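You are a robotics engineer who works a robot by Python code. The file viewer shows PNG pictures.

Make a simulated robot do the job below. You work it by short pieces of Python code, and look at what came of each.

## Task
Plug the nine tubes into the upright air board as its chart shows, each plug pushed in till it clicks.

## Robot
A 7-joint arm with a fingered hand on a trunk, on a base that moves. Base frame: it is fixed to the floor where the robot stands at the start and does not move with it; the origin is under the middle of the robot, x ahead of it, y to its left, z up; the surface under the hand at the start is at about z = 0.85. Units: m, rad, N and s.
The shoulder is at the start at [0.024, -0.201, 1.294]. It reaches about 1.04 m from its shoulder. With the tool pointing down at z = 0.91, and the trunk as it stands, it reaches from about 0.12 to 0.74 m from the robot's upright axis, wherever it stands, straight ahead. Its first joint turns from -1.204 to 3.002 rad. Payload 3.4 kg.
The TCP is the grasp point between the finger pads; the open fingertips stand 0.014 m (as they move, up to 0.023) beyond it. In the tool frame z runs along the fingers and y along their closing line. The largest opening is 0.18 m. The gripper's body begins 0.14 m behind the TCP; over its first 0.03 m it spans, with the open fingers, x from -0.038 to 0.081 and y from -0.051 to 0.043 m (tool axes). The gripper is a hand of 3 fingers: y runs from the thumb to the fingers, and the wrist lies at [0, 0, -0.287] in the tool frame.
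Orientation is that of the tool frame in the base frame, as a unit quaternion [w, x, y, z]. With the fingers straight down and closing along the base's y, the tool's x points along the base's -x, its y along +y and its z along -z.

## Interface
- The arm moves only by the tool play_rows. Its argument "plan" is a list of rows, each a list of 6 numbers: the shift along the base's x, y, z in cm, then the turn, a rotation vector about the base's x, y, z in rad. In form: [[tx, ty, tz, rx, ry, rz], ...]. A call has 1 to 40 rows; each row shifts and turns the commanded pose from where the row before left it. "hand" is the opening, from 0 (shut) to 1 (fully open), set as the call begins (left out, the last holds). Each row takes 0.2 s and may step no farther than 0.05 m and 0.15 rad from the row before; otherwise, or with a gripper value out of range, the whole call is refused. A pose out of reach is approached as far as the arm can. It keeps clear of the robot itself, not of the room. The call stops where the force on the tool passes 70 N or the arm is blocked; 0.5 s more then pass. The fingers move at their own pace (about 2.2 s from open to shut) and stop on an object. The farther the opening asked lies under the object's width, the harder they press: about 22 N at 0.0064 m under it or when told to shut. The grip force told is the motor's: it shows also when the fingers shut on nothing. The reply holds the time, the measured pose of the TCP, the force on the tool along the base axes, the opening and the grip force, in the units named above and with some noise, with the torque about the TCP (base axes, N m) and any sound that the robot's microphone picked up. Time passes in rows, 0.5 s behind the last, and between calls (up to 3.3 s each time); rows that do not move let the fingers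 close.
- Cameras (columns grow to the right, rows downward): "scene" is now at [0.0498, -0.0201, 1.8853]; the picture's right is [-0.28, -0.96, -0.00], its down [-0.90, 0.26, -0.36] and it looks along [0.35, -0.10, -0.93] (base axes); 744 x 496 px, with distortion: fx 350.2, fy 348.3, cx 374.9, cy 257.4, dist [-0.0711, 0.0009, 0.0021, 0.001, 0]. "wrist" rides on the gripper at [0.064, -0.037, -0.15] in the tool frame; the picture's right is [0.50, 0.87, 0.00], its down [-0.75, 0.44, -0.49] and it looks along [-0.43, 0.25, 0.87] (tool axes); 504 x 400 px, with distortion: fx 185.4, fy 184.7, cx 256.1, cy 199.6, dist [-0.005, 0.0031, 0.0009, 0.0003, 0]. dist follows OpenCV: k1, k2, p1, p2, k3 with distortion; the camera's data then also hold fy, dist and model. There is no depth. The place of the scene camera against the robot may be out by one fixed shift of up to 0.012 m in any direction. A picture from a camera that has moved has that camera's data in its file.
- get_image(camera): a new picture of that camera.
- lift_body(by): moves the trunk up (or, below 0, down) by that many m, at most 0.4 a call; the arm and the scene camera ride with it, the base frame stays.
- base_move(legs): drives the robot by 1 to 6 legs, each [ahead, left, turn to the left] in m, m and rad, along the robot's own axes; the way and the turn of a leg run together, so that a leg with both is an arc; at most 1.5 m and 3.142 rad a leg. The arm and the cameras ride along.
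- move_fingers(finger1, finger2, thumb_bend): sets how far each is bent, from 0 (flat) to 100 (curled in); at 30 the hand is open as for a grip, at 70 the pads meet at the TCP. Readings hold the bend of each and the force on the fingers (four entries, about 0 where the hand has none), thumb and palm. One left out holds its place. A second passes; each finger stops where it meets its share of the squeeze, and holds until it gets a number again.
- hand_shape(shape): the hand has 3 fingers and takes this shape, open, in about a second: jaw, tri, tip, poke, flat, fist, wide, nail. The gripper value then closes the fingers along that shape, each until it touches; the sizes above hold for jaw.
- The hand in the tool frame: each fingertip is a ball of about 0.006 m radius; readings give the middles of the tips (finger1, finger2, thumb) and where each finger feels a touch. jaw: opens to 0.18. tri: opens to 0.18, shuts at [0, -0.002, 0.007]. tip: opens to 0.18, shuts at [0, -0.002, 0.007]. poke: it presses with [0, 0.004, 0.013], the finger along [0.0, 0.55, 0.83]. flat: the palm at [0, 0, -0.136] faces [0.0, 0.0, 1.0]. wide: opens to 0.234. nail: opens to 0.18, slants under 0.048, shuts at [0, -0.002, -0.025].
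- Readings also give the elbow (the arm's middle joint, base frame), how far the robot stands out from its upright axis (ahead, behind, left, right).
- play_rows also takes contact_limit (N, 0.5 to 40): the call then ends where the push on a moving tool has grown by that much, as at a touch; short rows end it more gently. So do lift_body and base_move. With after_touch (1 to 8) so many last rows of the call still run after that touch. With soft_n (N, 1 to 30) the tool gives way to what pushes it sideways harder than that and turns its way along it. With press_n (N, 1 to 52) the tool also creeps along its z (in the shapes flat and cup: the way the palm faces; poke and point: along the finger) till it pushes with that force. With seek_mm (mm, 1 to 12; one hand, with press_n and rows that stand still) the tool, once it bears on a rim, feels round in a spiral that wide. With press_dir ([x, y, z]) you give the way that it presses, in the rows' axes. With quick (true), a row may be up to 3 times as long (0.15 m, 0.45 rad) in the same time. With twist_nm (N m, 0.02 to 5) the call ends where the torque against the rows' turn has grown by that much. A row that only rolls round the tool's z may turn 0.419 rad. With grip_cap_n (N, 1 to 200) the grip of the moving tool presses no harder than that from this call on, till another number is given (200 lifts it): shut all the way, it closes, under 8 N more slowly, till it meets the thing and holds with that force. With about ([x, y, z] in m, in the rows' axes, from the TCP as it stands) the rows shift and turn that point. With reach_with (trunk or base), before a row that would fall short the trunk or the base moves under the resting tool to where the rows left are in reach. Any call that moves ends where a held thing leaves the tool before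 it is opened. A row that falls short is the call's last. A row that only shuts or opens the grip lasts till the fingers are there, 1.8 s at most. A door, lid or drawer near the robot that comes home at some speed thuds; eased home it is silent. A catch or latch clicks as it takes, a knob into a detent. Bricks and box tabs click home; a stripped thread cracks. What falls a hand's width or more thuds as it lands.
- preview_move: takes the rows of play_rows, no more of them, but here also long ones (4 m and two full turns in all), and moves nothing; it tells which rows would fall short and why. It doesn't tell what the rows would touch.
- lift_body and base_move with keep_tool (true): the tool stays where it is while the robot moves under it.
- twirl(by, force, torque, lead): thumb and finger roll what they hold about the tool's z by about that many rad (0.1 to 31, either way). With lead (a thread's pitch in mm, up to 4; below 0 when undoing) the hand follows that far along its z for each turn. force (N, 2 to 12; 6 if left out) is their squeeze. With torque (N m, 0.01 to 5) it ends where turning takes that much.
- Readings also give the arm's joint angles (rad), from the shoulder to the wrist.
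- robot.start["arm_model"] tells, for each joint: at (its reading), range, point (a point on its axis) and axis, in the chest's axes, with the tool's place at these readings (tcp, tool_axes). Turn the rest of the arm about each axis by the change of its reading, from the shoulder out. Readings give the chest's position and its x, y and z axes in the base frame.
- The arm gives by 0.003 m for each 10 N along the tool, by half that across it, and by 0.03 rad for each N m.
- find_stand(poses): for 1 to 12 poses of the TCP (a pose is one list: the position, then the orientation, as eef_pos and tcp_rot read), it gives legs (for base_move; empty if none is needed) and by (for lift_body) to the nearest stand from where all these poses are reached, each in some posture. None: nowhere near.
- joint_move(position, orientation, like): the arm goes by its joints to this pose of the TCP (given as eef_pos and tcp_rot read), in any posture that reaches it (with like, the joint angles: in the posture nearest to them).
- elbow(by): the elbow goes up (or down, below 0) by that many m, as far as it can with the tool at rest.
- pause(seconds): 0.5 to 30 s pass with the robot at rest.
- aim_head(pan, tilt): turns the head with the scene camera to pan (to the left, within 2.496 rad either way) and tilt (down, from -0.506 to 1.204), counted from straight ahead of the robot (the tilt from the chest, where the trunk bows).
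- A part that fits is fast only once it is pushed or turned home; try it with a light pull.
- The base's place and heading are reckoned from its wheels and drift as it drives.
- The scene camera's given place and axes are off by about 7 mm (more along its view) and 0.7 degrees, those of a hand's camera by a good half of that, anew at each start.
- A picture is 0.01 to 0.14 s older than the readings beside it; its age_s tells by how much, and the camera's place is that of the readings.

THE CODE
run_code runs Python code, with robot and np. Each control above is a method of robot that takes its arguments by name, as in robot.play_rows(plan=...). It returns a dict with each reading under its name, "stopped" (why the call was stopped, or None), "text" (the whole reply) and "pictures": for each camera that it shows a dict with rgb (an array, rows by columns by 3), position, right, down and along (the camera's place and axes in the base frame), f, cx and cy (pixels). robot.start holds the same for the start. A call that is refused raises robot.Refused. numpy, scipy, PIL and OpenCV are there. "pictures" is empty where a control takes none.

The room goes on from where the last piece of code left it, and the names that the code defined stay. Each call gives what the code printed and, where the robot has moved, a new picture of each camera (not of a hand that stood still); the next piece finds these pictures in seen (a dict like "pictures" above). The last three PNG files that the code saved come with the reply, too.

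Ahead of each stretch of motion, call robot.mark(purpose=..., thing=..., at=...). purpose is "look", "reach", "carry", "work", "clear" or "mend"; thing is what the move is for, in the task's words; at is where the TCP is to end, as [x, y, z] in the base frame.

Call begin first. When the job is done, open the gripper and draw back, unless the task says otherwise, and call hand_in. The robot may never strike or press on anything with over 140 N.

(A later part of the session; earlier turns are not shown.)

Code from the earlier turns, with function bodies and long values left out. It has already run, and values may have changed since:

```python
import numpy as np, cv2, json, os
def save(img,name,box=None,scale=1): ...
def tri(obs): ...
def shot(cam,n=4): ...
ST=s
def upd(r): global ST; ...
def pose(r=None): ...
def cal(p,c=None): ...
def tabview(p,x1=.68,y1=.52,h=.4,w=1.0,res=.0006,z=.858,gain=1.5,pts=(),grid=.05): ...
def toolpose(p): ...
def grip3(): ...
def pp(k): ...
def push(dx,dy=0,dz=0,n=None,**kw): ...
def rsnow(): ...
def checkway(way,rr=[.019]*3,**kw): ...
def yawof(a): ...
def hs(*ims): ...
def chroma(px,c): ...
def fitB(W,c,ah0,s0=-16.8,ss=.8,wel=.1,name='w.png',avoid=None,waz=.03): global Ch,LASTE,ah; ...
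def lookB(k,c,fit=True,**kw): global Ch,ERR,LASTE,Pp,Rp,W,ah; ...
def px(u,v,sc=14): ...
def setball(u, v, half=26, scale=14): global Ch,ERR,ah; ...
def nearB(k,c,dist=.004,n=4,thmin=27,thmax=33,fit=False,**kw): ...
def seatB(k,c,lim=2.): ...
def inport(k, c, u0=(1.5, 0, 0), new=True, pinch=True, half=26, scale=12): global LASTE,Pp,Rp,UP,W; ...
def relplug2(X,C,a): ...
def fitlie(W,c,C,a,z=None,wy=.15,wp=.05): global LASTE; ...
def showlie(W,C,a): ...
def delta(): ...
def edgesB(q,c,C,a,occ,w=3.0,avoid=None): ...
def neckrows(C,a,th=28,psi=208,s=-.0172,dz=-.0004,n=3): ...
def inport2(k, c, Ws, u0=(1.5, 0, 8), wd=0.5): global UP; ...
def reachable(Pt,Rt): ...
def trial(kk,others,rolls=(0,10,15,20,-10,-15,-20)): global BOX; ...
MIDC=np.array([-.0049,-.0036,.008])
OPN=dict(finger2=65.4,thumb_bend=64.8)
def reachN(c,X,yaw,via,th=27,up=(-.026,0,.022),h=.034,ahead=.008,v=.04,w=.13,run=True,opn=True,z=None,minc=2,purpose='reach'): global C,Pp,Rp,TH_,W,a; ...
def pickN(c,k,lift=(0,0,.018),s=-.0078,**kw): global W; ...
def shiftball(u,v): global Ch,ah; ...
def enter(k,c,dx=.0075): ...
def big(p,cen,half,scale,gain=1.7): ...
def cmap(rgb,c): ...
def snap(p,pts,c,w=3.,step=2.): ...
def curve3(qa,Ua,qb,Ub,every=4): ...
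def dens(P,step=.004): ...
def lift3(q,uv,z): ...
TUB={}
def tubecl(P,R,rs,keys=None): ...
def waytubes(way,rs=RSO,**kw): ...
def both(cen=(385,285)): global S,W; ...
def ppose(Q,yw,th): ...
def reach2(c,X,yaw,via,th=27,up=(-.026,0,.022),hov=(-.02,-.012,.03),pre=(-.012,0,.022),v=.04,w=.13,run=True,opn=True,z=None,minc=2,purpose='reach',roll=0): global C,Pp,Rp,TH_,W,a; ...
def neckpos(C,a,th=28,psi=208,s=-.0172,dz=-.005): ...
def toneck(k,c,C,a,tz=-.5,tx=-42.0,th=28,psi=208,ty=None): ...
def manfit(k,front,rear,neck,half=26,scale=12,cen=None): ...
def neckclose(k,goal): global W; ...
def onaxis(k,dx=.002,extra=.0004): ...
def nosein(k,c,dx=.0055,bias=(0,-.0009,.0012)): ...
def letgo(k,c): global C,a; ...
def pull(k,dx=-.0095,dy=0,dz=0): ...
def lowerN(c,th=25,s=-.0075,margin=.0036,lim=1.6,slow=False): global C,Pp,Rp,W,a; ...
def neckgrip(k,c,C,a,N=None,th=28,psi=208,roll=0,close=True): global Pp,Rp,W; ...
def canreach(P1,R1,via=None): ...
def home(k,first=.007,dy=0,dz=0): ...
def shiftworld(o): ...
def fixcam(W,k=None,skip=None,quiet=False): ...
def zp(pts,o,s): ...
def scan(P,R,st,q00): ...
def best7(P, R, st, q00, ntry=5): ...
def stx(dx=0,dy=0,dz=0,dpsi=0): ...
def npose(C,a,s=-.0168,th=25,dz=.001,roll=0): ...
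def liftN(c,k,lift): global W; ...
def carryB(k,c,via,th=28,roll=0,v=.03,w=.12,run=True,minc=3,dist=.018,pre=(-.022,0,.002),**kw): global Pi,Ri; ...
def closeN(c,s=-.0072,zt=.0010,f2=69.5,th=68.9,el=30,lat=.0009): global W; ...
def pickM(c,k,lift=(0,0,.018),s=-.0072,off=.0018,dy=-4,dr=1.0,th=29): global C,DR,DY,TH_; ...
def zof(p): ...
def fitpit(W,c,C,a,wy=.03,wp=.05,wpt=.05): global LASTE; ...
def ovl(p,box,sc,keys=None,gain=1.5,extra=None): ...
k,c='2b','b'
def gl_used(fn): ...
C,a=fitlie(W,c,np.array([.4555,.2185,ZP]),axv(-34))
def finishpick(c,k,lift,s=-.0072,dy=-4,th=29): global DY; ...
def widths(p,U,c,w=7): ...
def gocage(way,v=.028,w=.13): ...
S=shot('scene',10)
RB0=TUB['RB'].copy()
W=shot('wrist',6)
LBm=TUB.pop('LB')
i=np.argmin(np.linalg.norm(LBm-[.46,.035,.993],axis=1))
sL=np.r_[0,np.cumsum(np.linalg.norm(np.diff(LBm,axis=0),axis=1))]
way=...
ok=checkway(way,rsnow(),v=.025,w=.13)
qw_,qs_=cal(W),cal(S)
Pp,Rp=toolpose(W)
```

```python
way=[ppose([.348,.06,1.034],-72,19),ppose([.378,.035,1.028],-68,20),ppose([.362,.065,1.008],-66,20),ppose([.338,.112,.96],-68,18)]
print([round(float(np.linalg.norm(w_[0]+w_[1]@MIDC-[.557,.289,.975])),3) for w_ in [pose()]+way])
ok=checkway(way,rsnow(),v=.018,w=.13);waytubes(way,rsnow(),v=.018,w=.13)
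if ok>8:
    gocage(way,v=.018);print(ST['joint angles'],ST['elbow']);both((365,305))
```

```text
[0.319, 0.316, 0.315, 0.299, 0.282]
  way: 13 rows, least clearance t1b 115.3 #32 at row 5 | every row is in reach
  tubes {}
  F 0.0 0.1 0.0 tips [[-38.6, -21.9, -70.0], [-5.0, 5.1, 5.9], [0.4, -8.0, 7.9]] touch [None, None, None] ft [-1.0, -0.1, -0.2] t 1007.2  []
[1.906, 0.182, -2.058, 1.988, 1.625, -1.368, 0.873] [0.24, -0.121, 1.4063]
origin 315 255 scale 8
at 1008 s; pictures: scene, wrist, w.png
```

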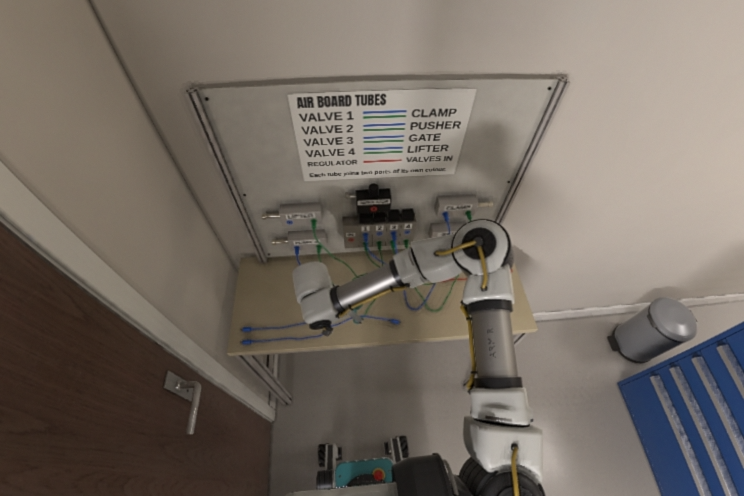

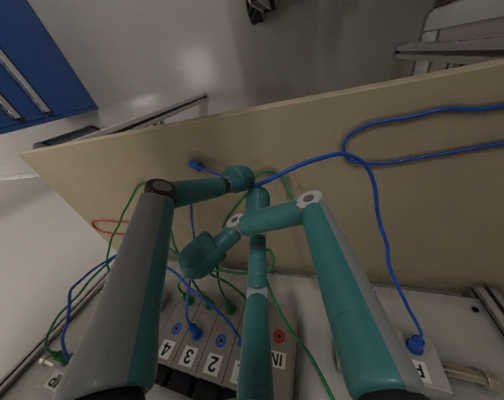

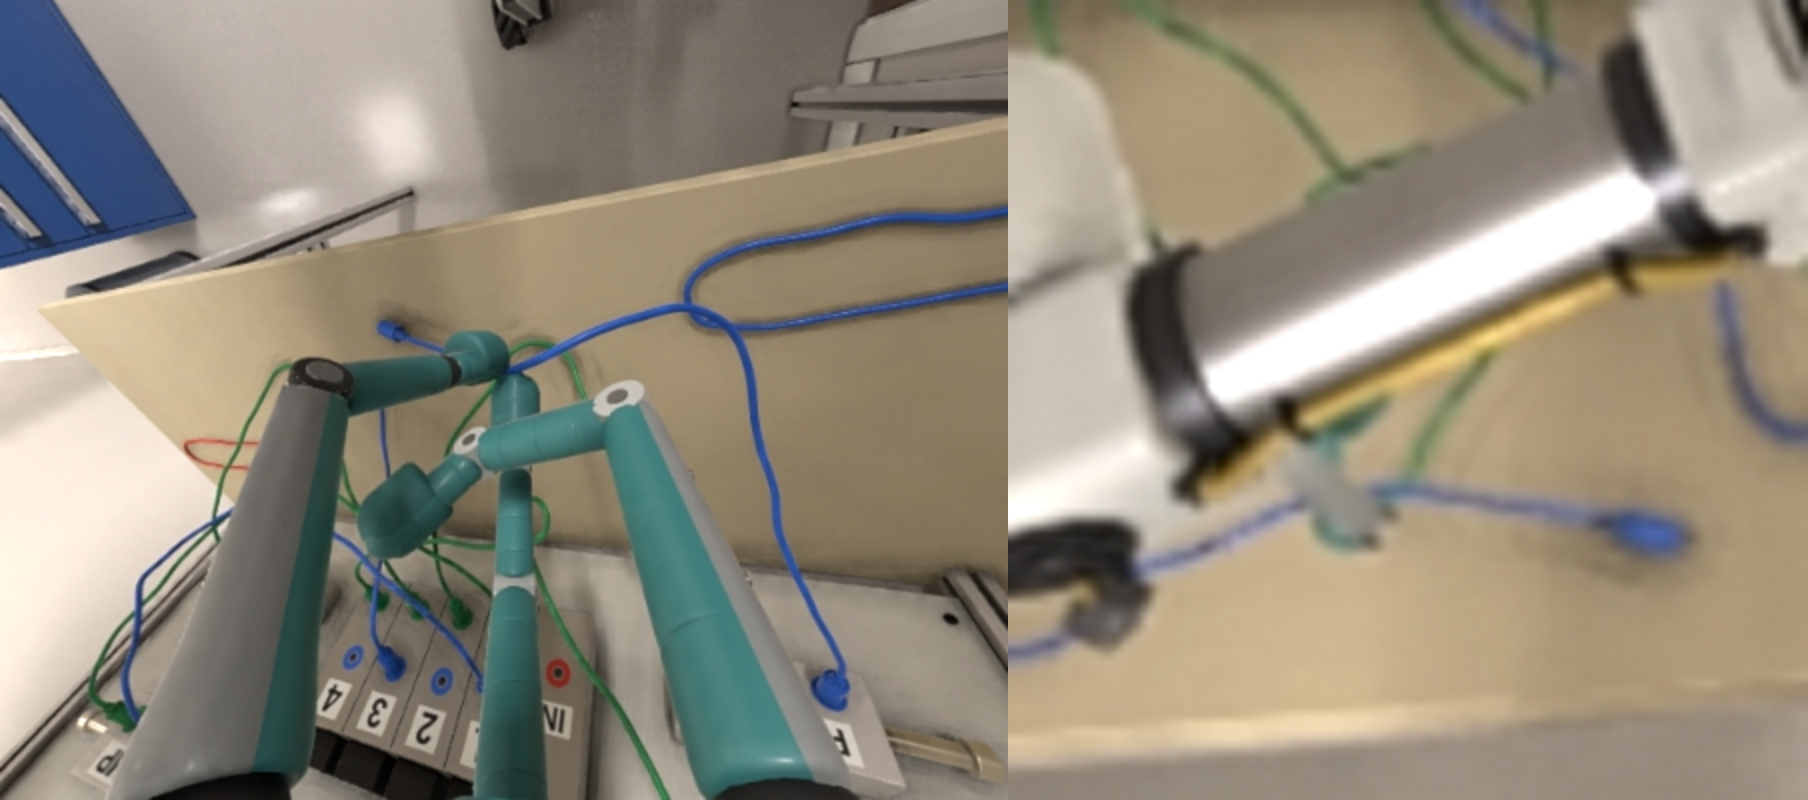

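```python
way=[ppose([.333,.145,.91],-72,17),ppose([.333,.16,.866],-76,16)]
ok=checkway(way,rsnow(),v=.02,w=.13);waytubes(way,rsnow(),v=.02,w=.13)
if ok>5:
    gocage(way,v=.02)
    robot.mark(purpose='clear',thing='blue tube of PUSHER',at=(pose()[0]+[0,-.03,.04]).round(3).tolist())
    upd(robot.move_fingers(**OPN));grip3();S=shot('scene',4);W=shot('wrist',4)
    save(hs(cv2.resize(np.clip(W['rgb']*1.6,0,255).astype(np.uint8),None,fx=1.5,fy=1.5),tabview(cal(S),x1=.53,y1=.26,h=.27,w=.38,res=.27/600,gain=1.5)),'w.png')
```

```text
way: 8 rows, least clearance tPg 134.5 #34 at row 7 | every row is in reach
  tubes {}
  F 0.0 0.1 0.0 tips [[-38.6, -21.9, -70.0], [-5.0, 5.1, 5.9], [0.4, -8.0, 7.9]] touch [None, None, None] ft [-0.3, -0.1, -0.1] t 1009.6  []
  F 0.1 0.1 0.0 tips [[-38.6, -21.9, -70.0], [-14.6, 10.0, 7.6], [-0.5, -20.1, 6.8]] touch [None, None, None] ft [0.16, -0.03, 0.07] t 1010.6  []
at 1011 s; pictures: scene, wrist, w.png
```

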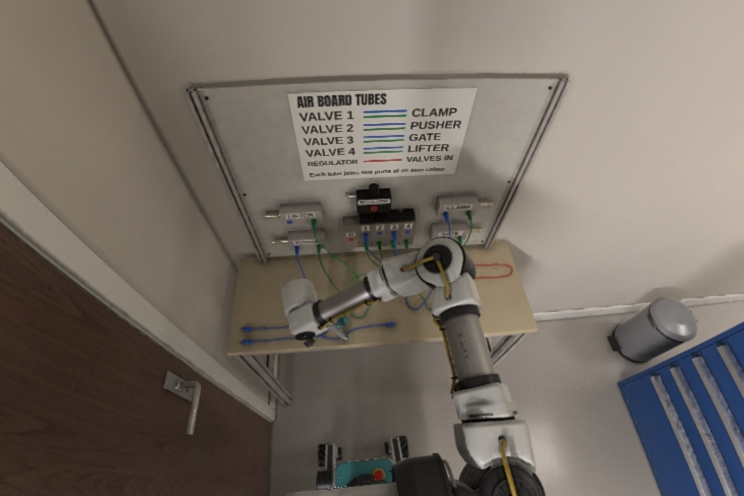

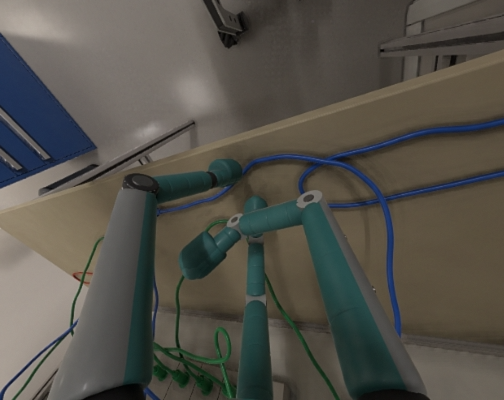

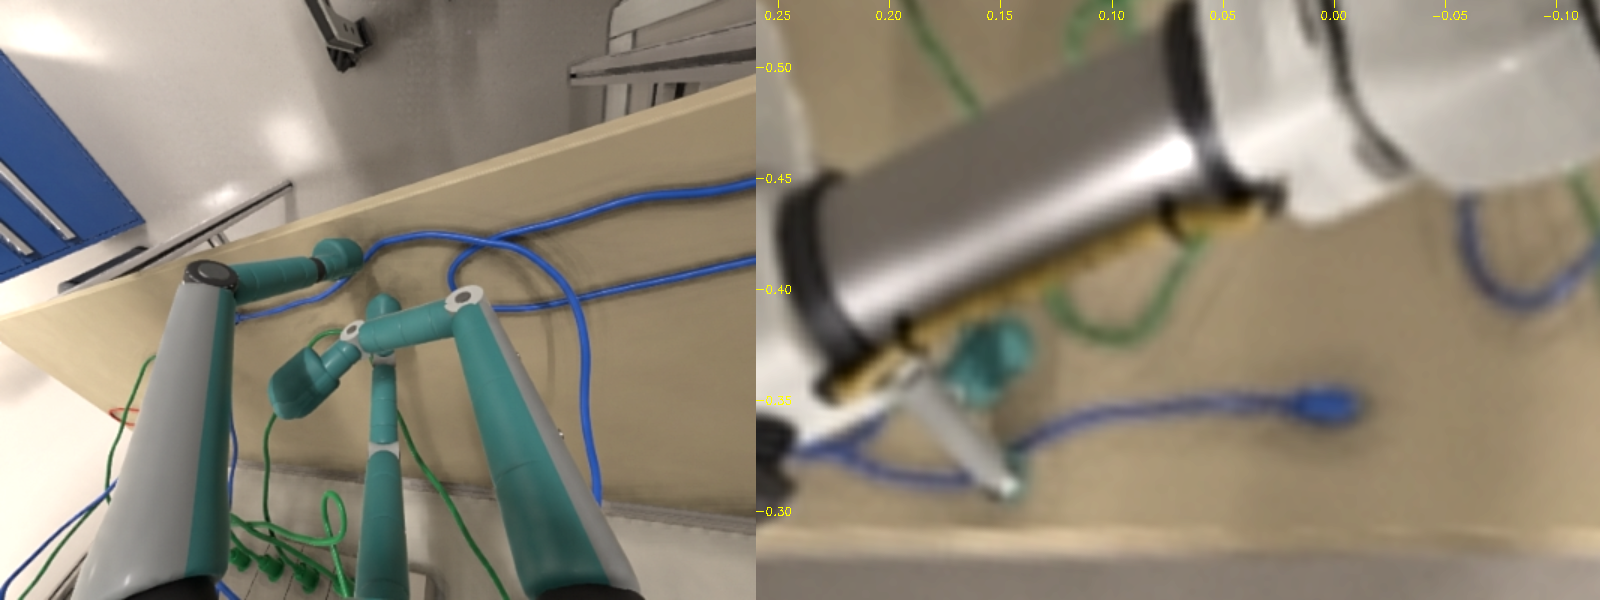

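```python
reach2(c,(.348,.004),-92,[((.338,.105,.905),.5)],th=29,hov=(-.022,-.006,.026),pre=None,up=(-.003,-.006,.025),opn=False,v=.035,purpose='mend')
print(C,yawof(a))
```

```text
way: 7 rows, least clearance t2g 112.5 #34 at row 6 | every row is in reach
  tubes {}
  at hover t2g 112.5 #34 at pick t2g 108.5 #34 {'G2r': (24.0, 13)}
  F 0.0 0.1 0.0 tips [[-38.6, -21.9, -70.0], [-14.6, 10.0, 7.6], [-0.5, -20.1, 6.8]] touch [None, None, None] ft [0.6, -0.9, 0.1] t 1012.5  []
[1.796, 0.138, -2.224, 1.815, 1.665, -1.433, 1.136]
lying [346.1   4.3 -93.2] n 63 rms 0.17
[0.3461 0.0043 0.857 ] -93.15241510838963
at 1013 s; pictures: scene, wrist, w.png
```

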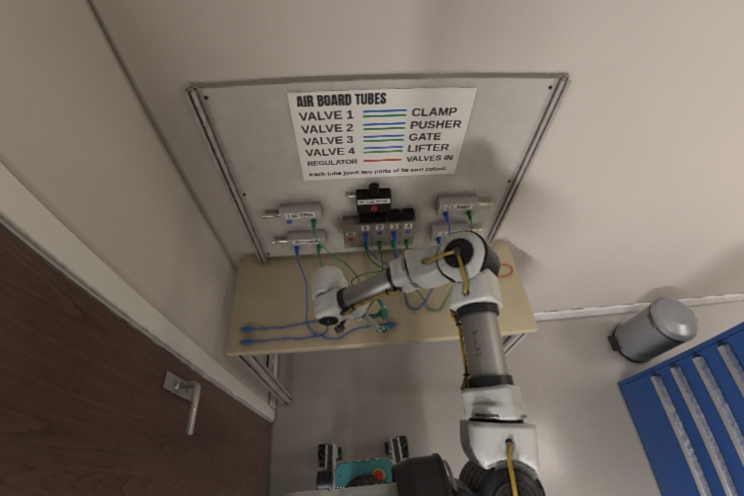

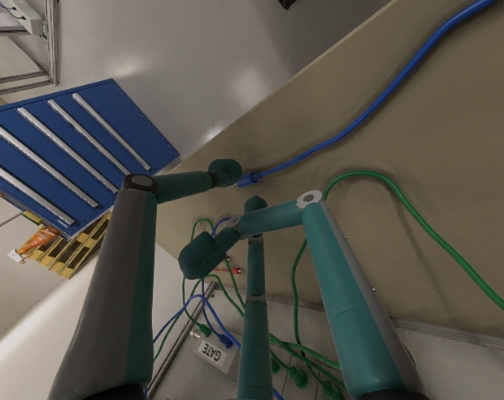

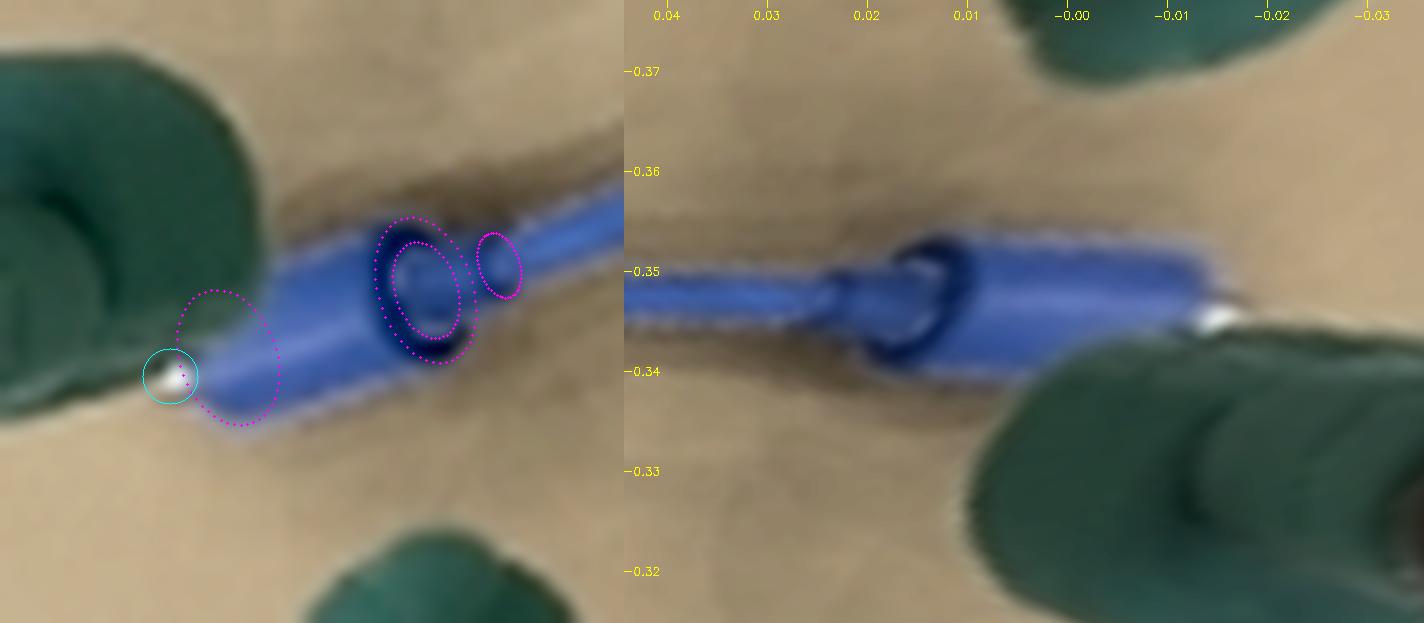

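```python
DY,DR=-3,1.0;C=C+.0012*np.cross([0,0,1],a)
try: lowerN(c,th=29,s=-.006,margin=.0032)
finally: DY=DR=0
```

```text
move [  4.5 -17.4 -23.8] [ 0.  -1.  -4.3] t2g 109.3 #34
  F 0.0 0.0 2.5 tips [[-38.6, -21.9, -70.0], [-14.6, 10.0, 7.6], [-0.5, -20.1, 6.8]] touch [None, None, [3.5, -21.9, 14.1]] ft [-0.2, 0.1, 2.5] t 1015.9 stopped in row 7: the force on the tool changed by as much as was asked; the commanded pose now lies on the row's line, as far along as the tool got []
  tip heights (eef) [92.7  7.6  8.5]
  touch z corr 1.1
lying [347.6   4.2 -92.5] n 73 rms 0.38
  tips rel plug [[-2.5, 15.6, 0.9], [-4.0, -17.6, 1.8]] closed mid [-5.5, -0.8, -0.8]
at 1016 s; pictures: scene, wrist, w.png
```

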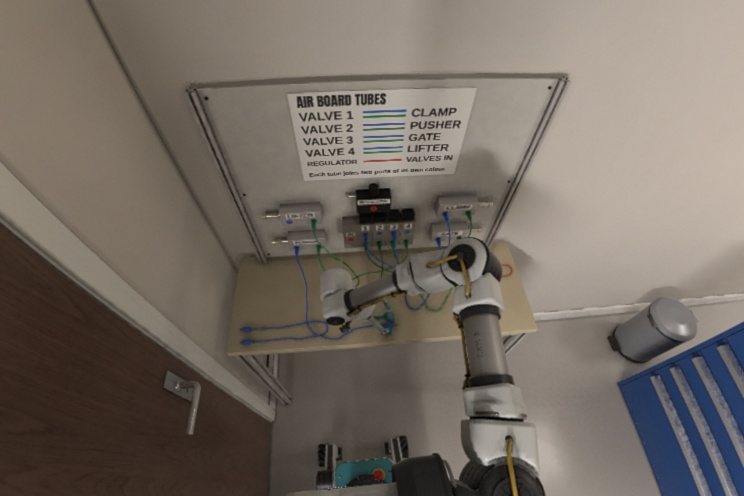

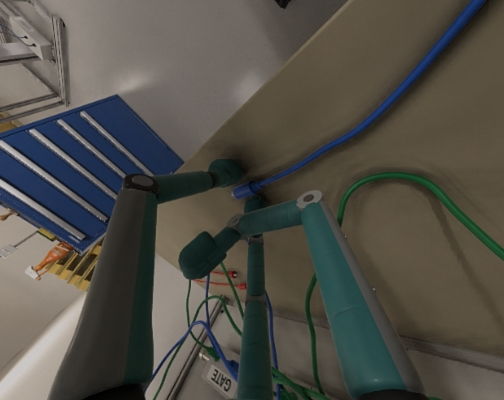

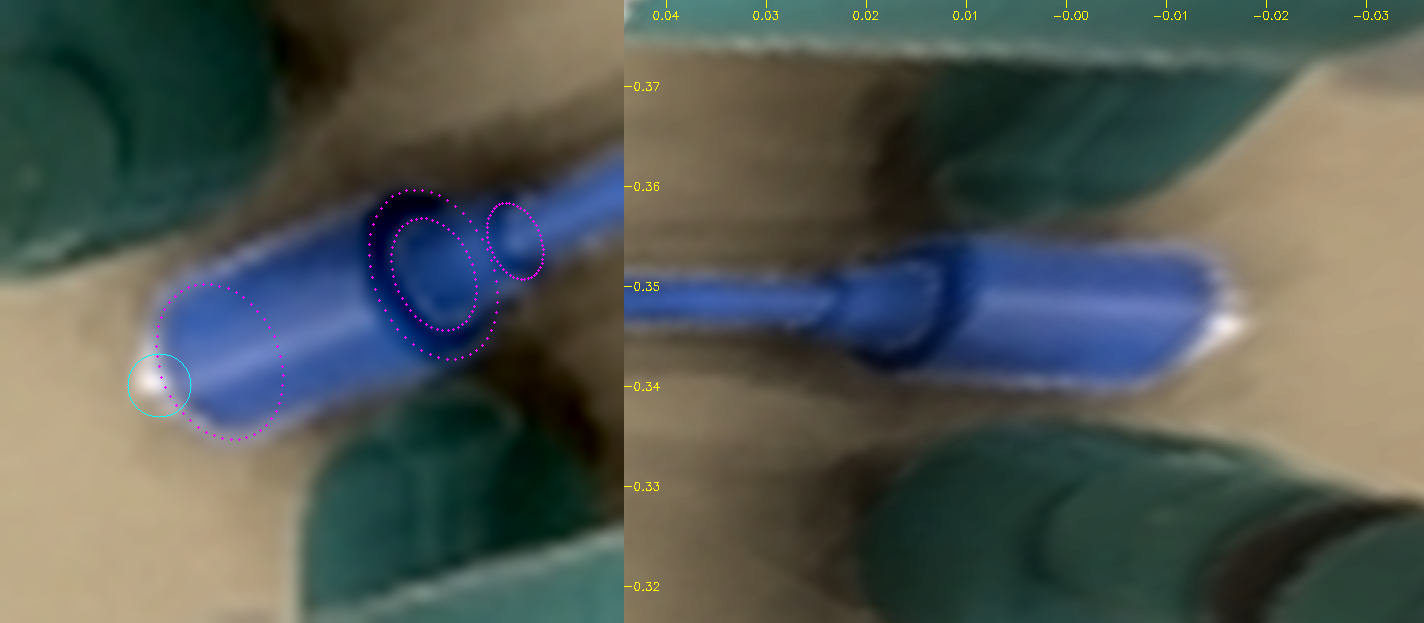

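```python
DY=-3
try: closeN(c,s=-.0072,el=29,zt=.0007)
finally: DY=0
```

```text
shift [1.8 1.6 2.1]
  F 0.0 12.2 9.0 tips [[-38.6, -21.9, -70.0], [-9.5, 7.4, 8.2], [-0.6, -10.5, 6.8]] touch [None, [-5.8, 4.8, 9.8], [-0.7, -7.3, 8.1]] ft [-0.17, -0.5, 2.29] t 1018.2  []
  tip heights (eef) [95.4  8.2  9.2]
[100.0, 68.0, 68.0]
inhand az 205.1 el 28.5 pinch at [-6.8  0.7  0.3] ball [-24.  -11.7  21.9] n 39 rms 0.30
  contact offset: forward -0.9 down 2.1 | tips apart 20.0 touches apart 13.2
at 1018 s; pictures: scene, wrist, w.png
```

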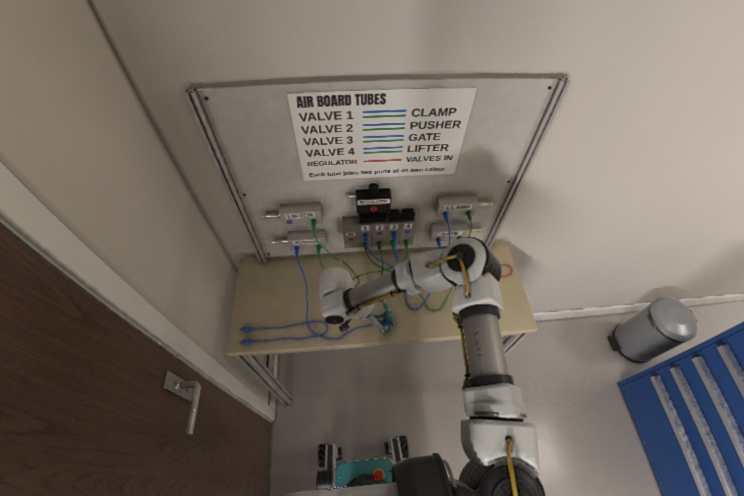

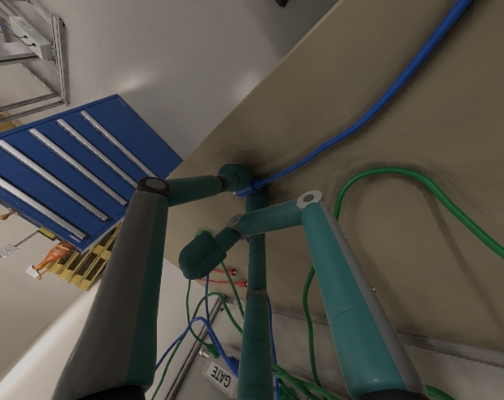

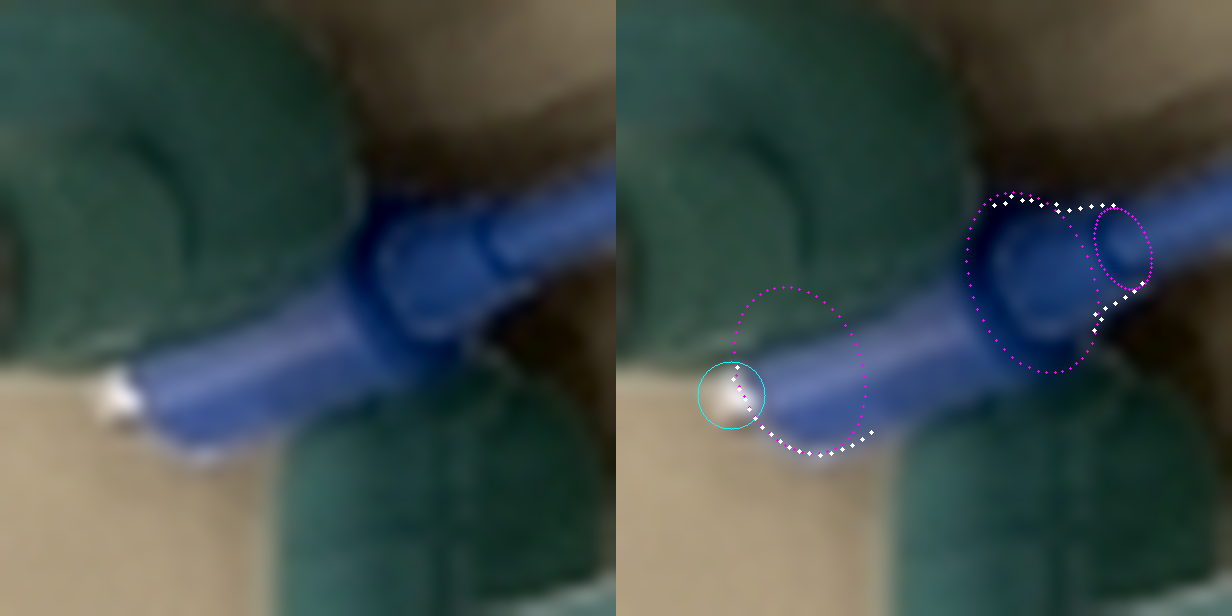

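```python
liftN(c,k,(0,.002,.018))
```

```text
F 0.0 8.4 7.8 tips [[-38.6, -21.9, -70.0], [-5.6, 9.2, 7.5], [0.2, -9.8, 7.2]] touch [None, [-5.3, 4.9, 7.7], [0.7, -6.9, 7.9]] ft [0.4, 0.0, 0.0] t 1019.3  []
inhand az 195.8 el 32.2 pinch at [-5.9  0.3  0.3] ball [-23.   -7.2  21.7] n 37 rms 0.37
  contact offset: forward 0.1 down 0.5 | tips apart 19.9 touches apart 13.2
at 1019 s; pictures: scene, wrist, w.png
```

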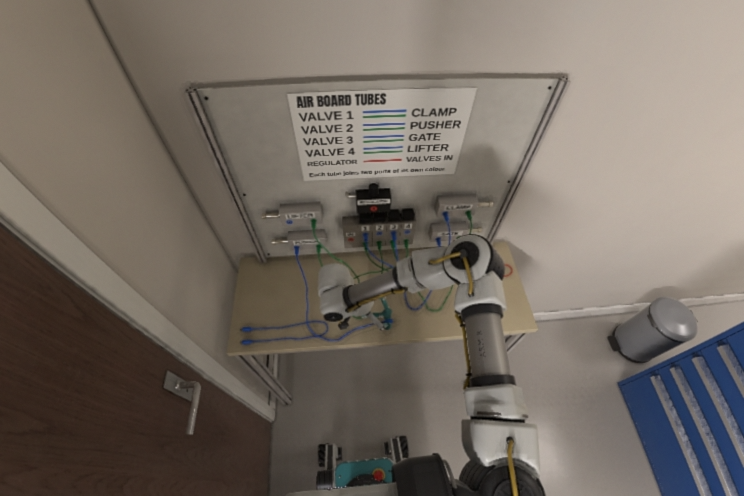

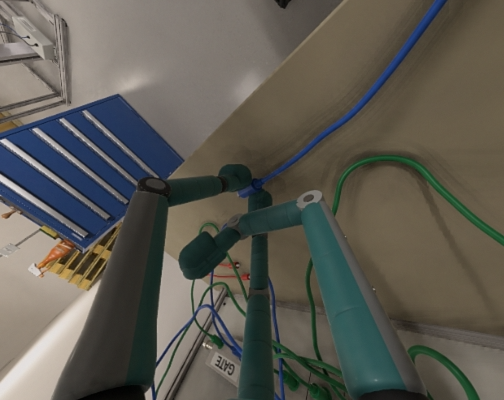

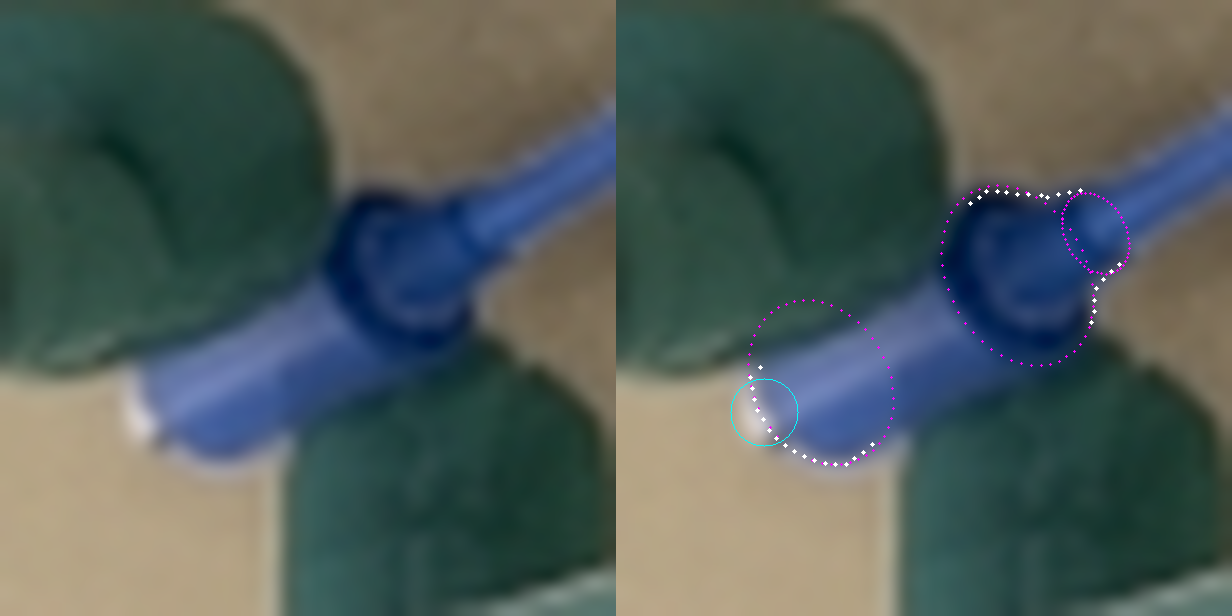

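```python
TUB['RB']=RB0
via=[((.352,.02,.93),.12),((.378,.03,1.02),.48),((.45,.022,1.062),.85)]
carryB(k,c,via,th=30,roll=0,s0=-6,ss=.4,wel=.08,waz=.05,dist=.012,pre=(-.02,0,.009),v=.03,w=.13)
```

```text
way: 16 rows, least clearance t3b 14.6 #44 at row 15 | every row is in reach
  tubes {'B2l': (21.4, 44, 15)}
at hole valves 14.6 #21 home valves 4.6 #21 sight [ 0.78  0.25 -0.58] [0.545 0.014 1.034]
  F 0.0 8.3 7.8 tips [[-38.6, -21.9, -70.0], [-5.6, 9.2, 7.5], [0.2, -9.8, 7.2]] touch [None, [-4.5, 5.1, 7.8], [-0.3, -6.6, 8.2]] ft [-1.0, 0.7, -0.4] t 1023.1  []
[1.962, 0.569, -2.157, 1.901, 1.18, -1.0, -0.356]
portfit n 34 r 9.35 rms 0.38
fixcam ['Gb', 'Rr', '1g', '4b', '4g', '2b'] [-1.1   2.71  0.78  0.13 -0.01  0.22] res px 0.21
inhand az 191.8 el 29.9 pinch at [-5.7  0.3  0.2] ball [-23.8  -5.6  20.8] n 17 rms 0.22
ball-port [-12.4  -0.5   7.5] plug yaw 3.5 pitch -0.0
at 1023 s; pictures: scene, wrist, w.png
```

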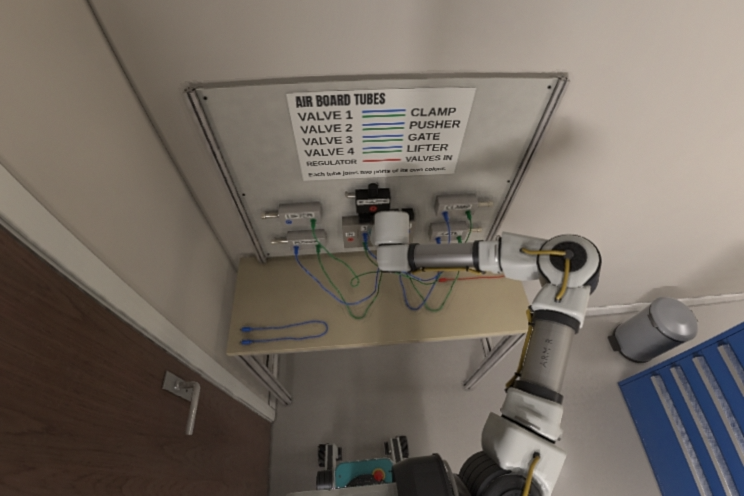

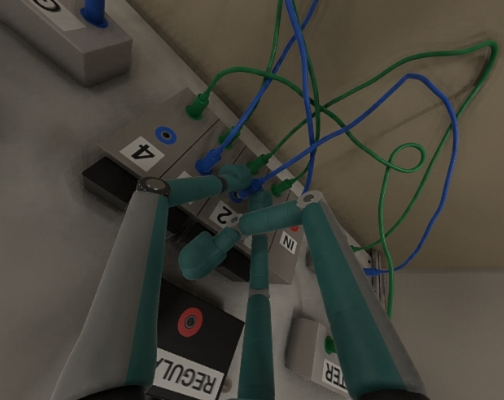

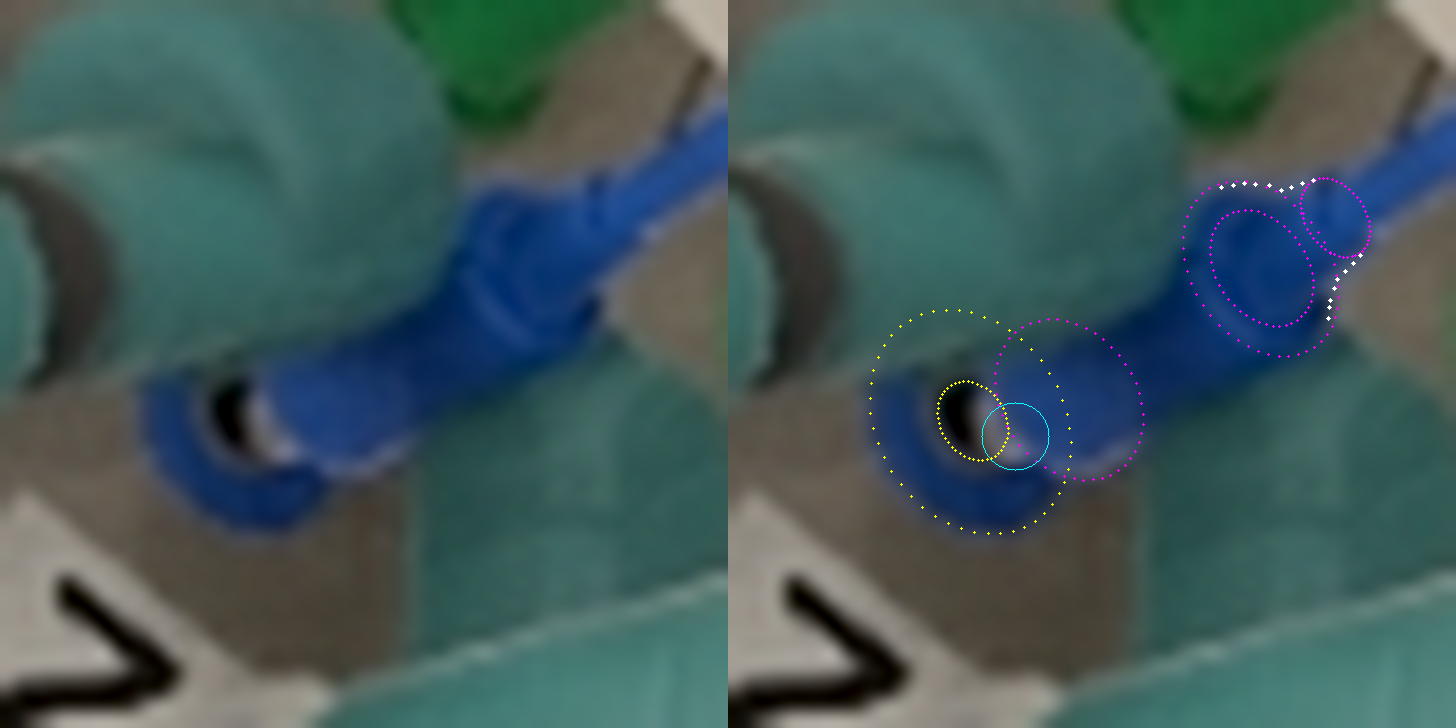

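```python
setball(281,430);nearB(k,c,thmin=27,thmax=33,n=4);pp(k)
```

```text
setball: shift [ 0.1 -0.6  0.2] ball-port [-12.3  -1.1   7.4] yaw 2.1 pitch -0.3
move [ 7.5  1.3 -5.3] tilt 30.3 clear 5 mm in valves 11.0 #21
  F 0.0 8.3 7.8 tips [[-38.6, -21.9, -70.0], [-5.6, 9.2, 7.5], [0.2, -9.8, 7.2]] touch [None, [-5.0, 5.4, 8.8], [0.6, -6.7, 7.5]] ft [-0.1, 0.7, 0.2] t 1024.2  []
portfit n 31 r 9.31 rms 0.26
fixcam ['Gb', 'Rr', '1g', '3b', '3g', '4b', '4g', '2b'] [-0.22  1.72  1.35  0.3   0.05  0.25] res px 0.24
ball-port [-6.1 -0.2  3. ] plug yaw 0.0 pitch 0.2
  port - pinch [31.7 -0.2 -2.8] tilt 30.5
at 1024 s; pictures: scene, wrist, w.png
```

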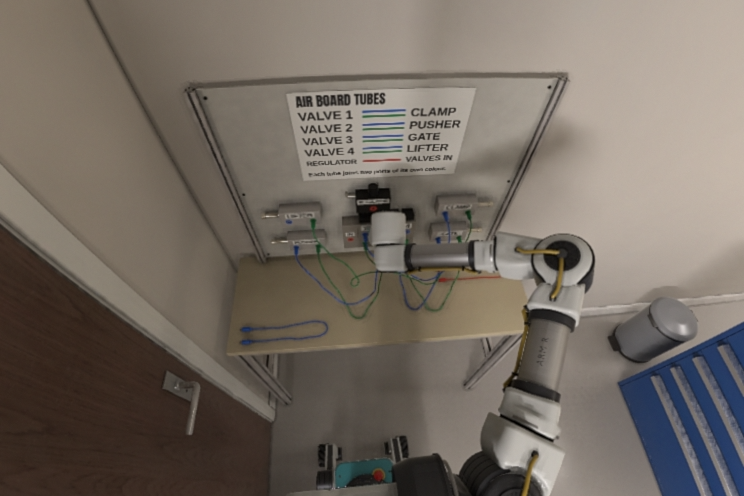

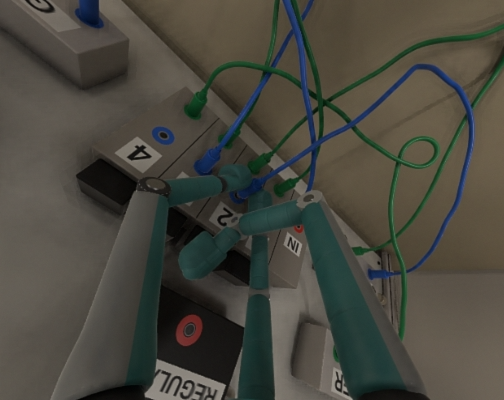

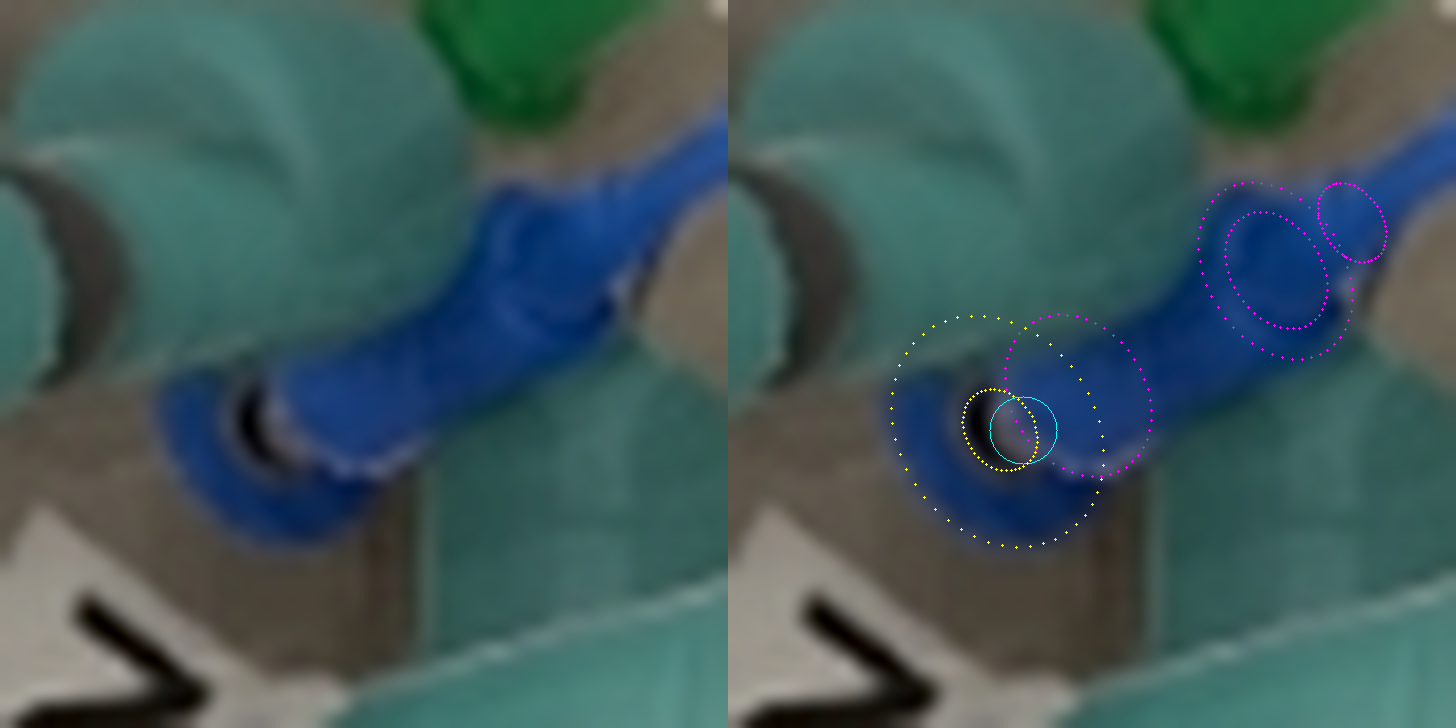

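```python
nosein(k,c,dx=.005,bias=(0,-.0001,.001))
```

```text
nose in [ 4.5  0.2 -3. ]
  F 0.0 8.6 8.7 tips [[-38.6, -21.9, -70.0], [-4.2, 8.5, 7.3], [0.2, -9.8, 7.2]] touch [None, [-2.4, 6.2, 7.1], [-0.1, -6.9, 7.4]] ft [-2.74, -0.48, 0.16] t 1025.9  []
  contact offset: forward -0.7 down 0.4 | tips apart 18.8 touches apart 13.3
in port: dep -0.4 yaw 3.8 pitch 1.0 n 19 tips rel [[-4.0, 9.9, 0.5], [-5.3, -8.9, 0.8]] pinch [-5.3, 0.7, 0.2]
  port - pinch [25.2  1.   0.2] tilt 30.3
at 1026 s; pictures: scene, wrist, w.png
```

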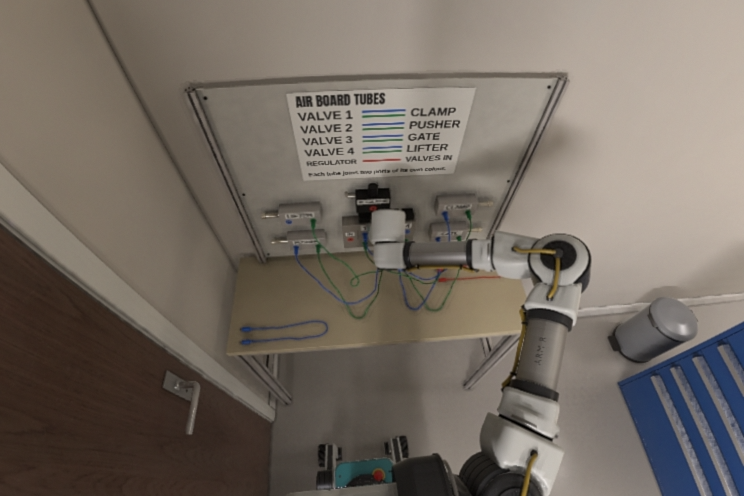

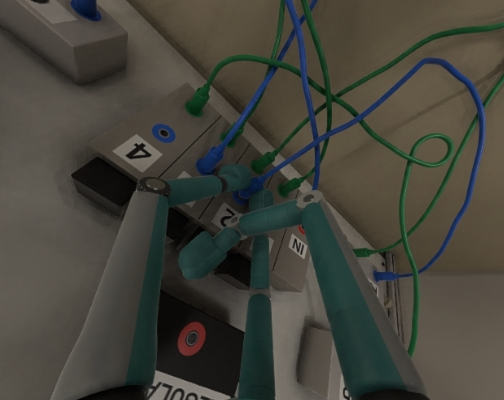

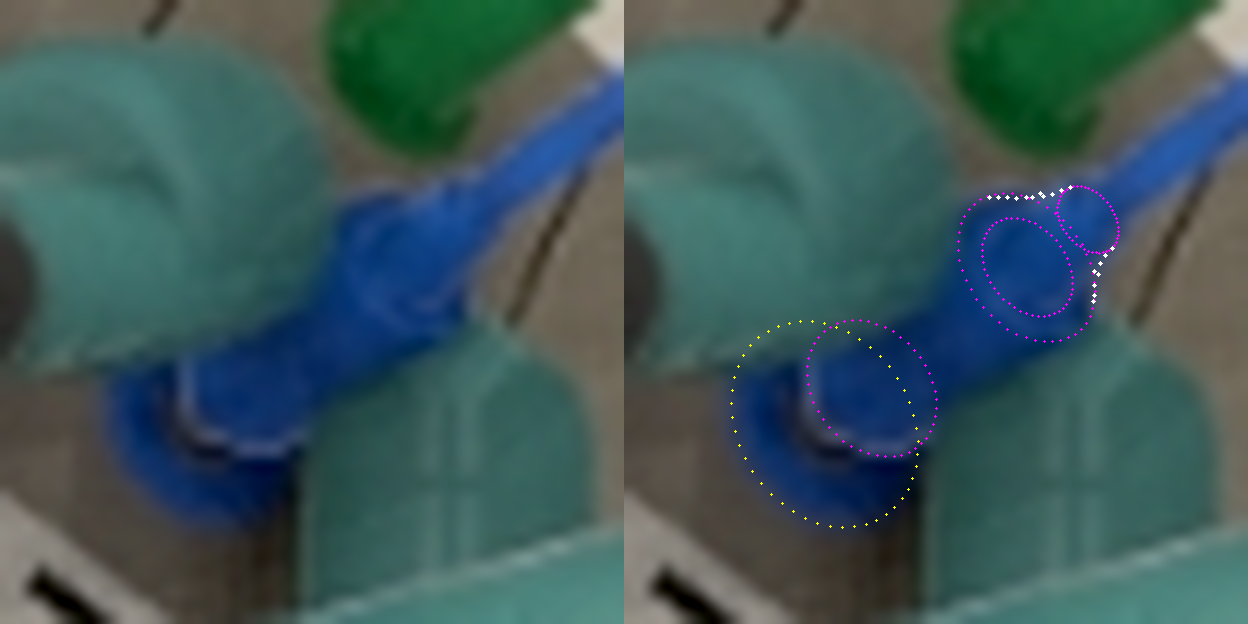

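```python
push(.0035,.0009,0);delta();inport(k,c,(1.6,0,0),wd=.3);pp(k)
```

```text
F 0.0 8.5 9.6 tips [[-38.6, -21.9, -70.0], [-1.7, 9.6, 5.9], [0.2, -9.8, 7.2]] touch [None, [-0.9, 5.9, 6.9], [-0.3, -7.3, 6.7]] ft [-5.04, -1.1, 0.05] t 1026.8  []
  contact offset: forward 0.1 down 0.2 | tips apart 19.5 touches apart 13.2
in port: dep 0.7 yaw 5.8 pitch 0.1 n 19 tips rel [[-4.0, 11.2, 0.3], [-3.0, -8.4, 0.7]] pinch [-3.4, 0.8, 0.3]
  port - pinch [22.2  1.6 -0.3] tilt 30.3
at 1027 s; pictures: scene, wrist, w.png
```

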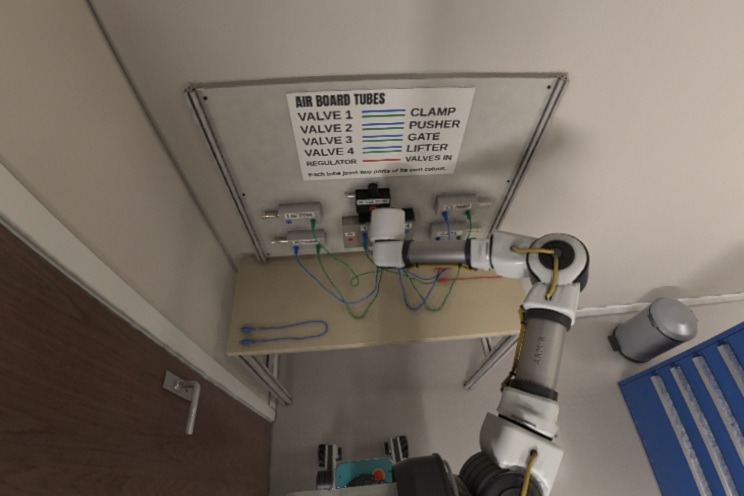

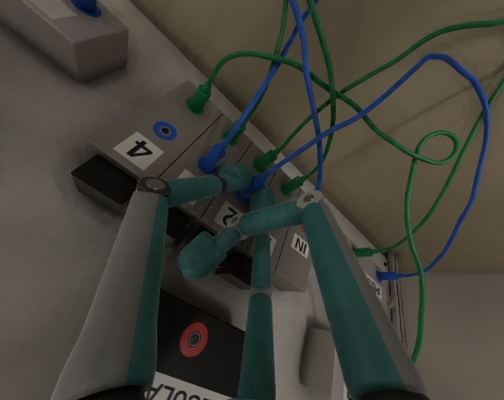

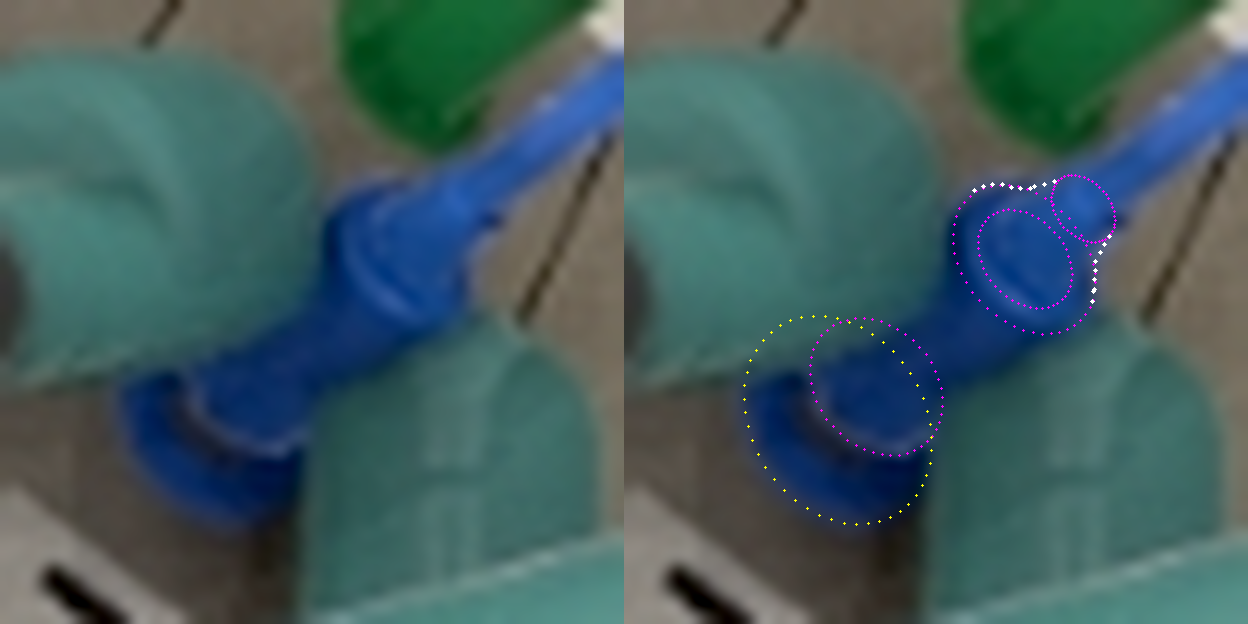

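```python
push(.0015,.0016,0);delta();inport(k,c,(1.6,0,0),wd=.3);pp(k)
```

```text
F 0.0 4.0 2.7 tips [[-38.6, -21.9, -70.0], [-12.1, 3.8, 7.8], [0.2, -9.8, 7.2]] touch [None, [-9.0, 2.2, 11.0], [0.1, -6.0, 9.8]] ft [-2.65, -0.63, 1.18] t 1028.2  []
  contact offset: forward -0.0 down 3.4 | tips apart 18.3 touches apart 12.3
in port: dep 2.4 yaw -1.2 pitch 7.2 n 49 tips rel [[10.7, 7.9, 8.4], [2.7, -8.4, 5.6]] pinch [6.3, 0.4, 3.6]
  port - pinch [11.2 -0.7 -1.9] tilt 30.8
at 1028 s; pictures: scene, wrist, w.png
```

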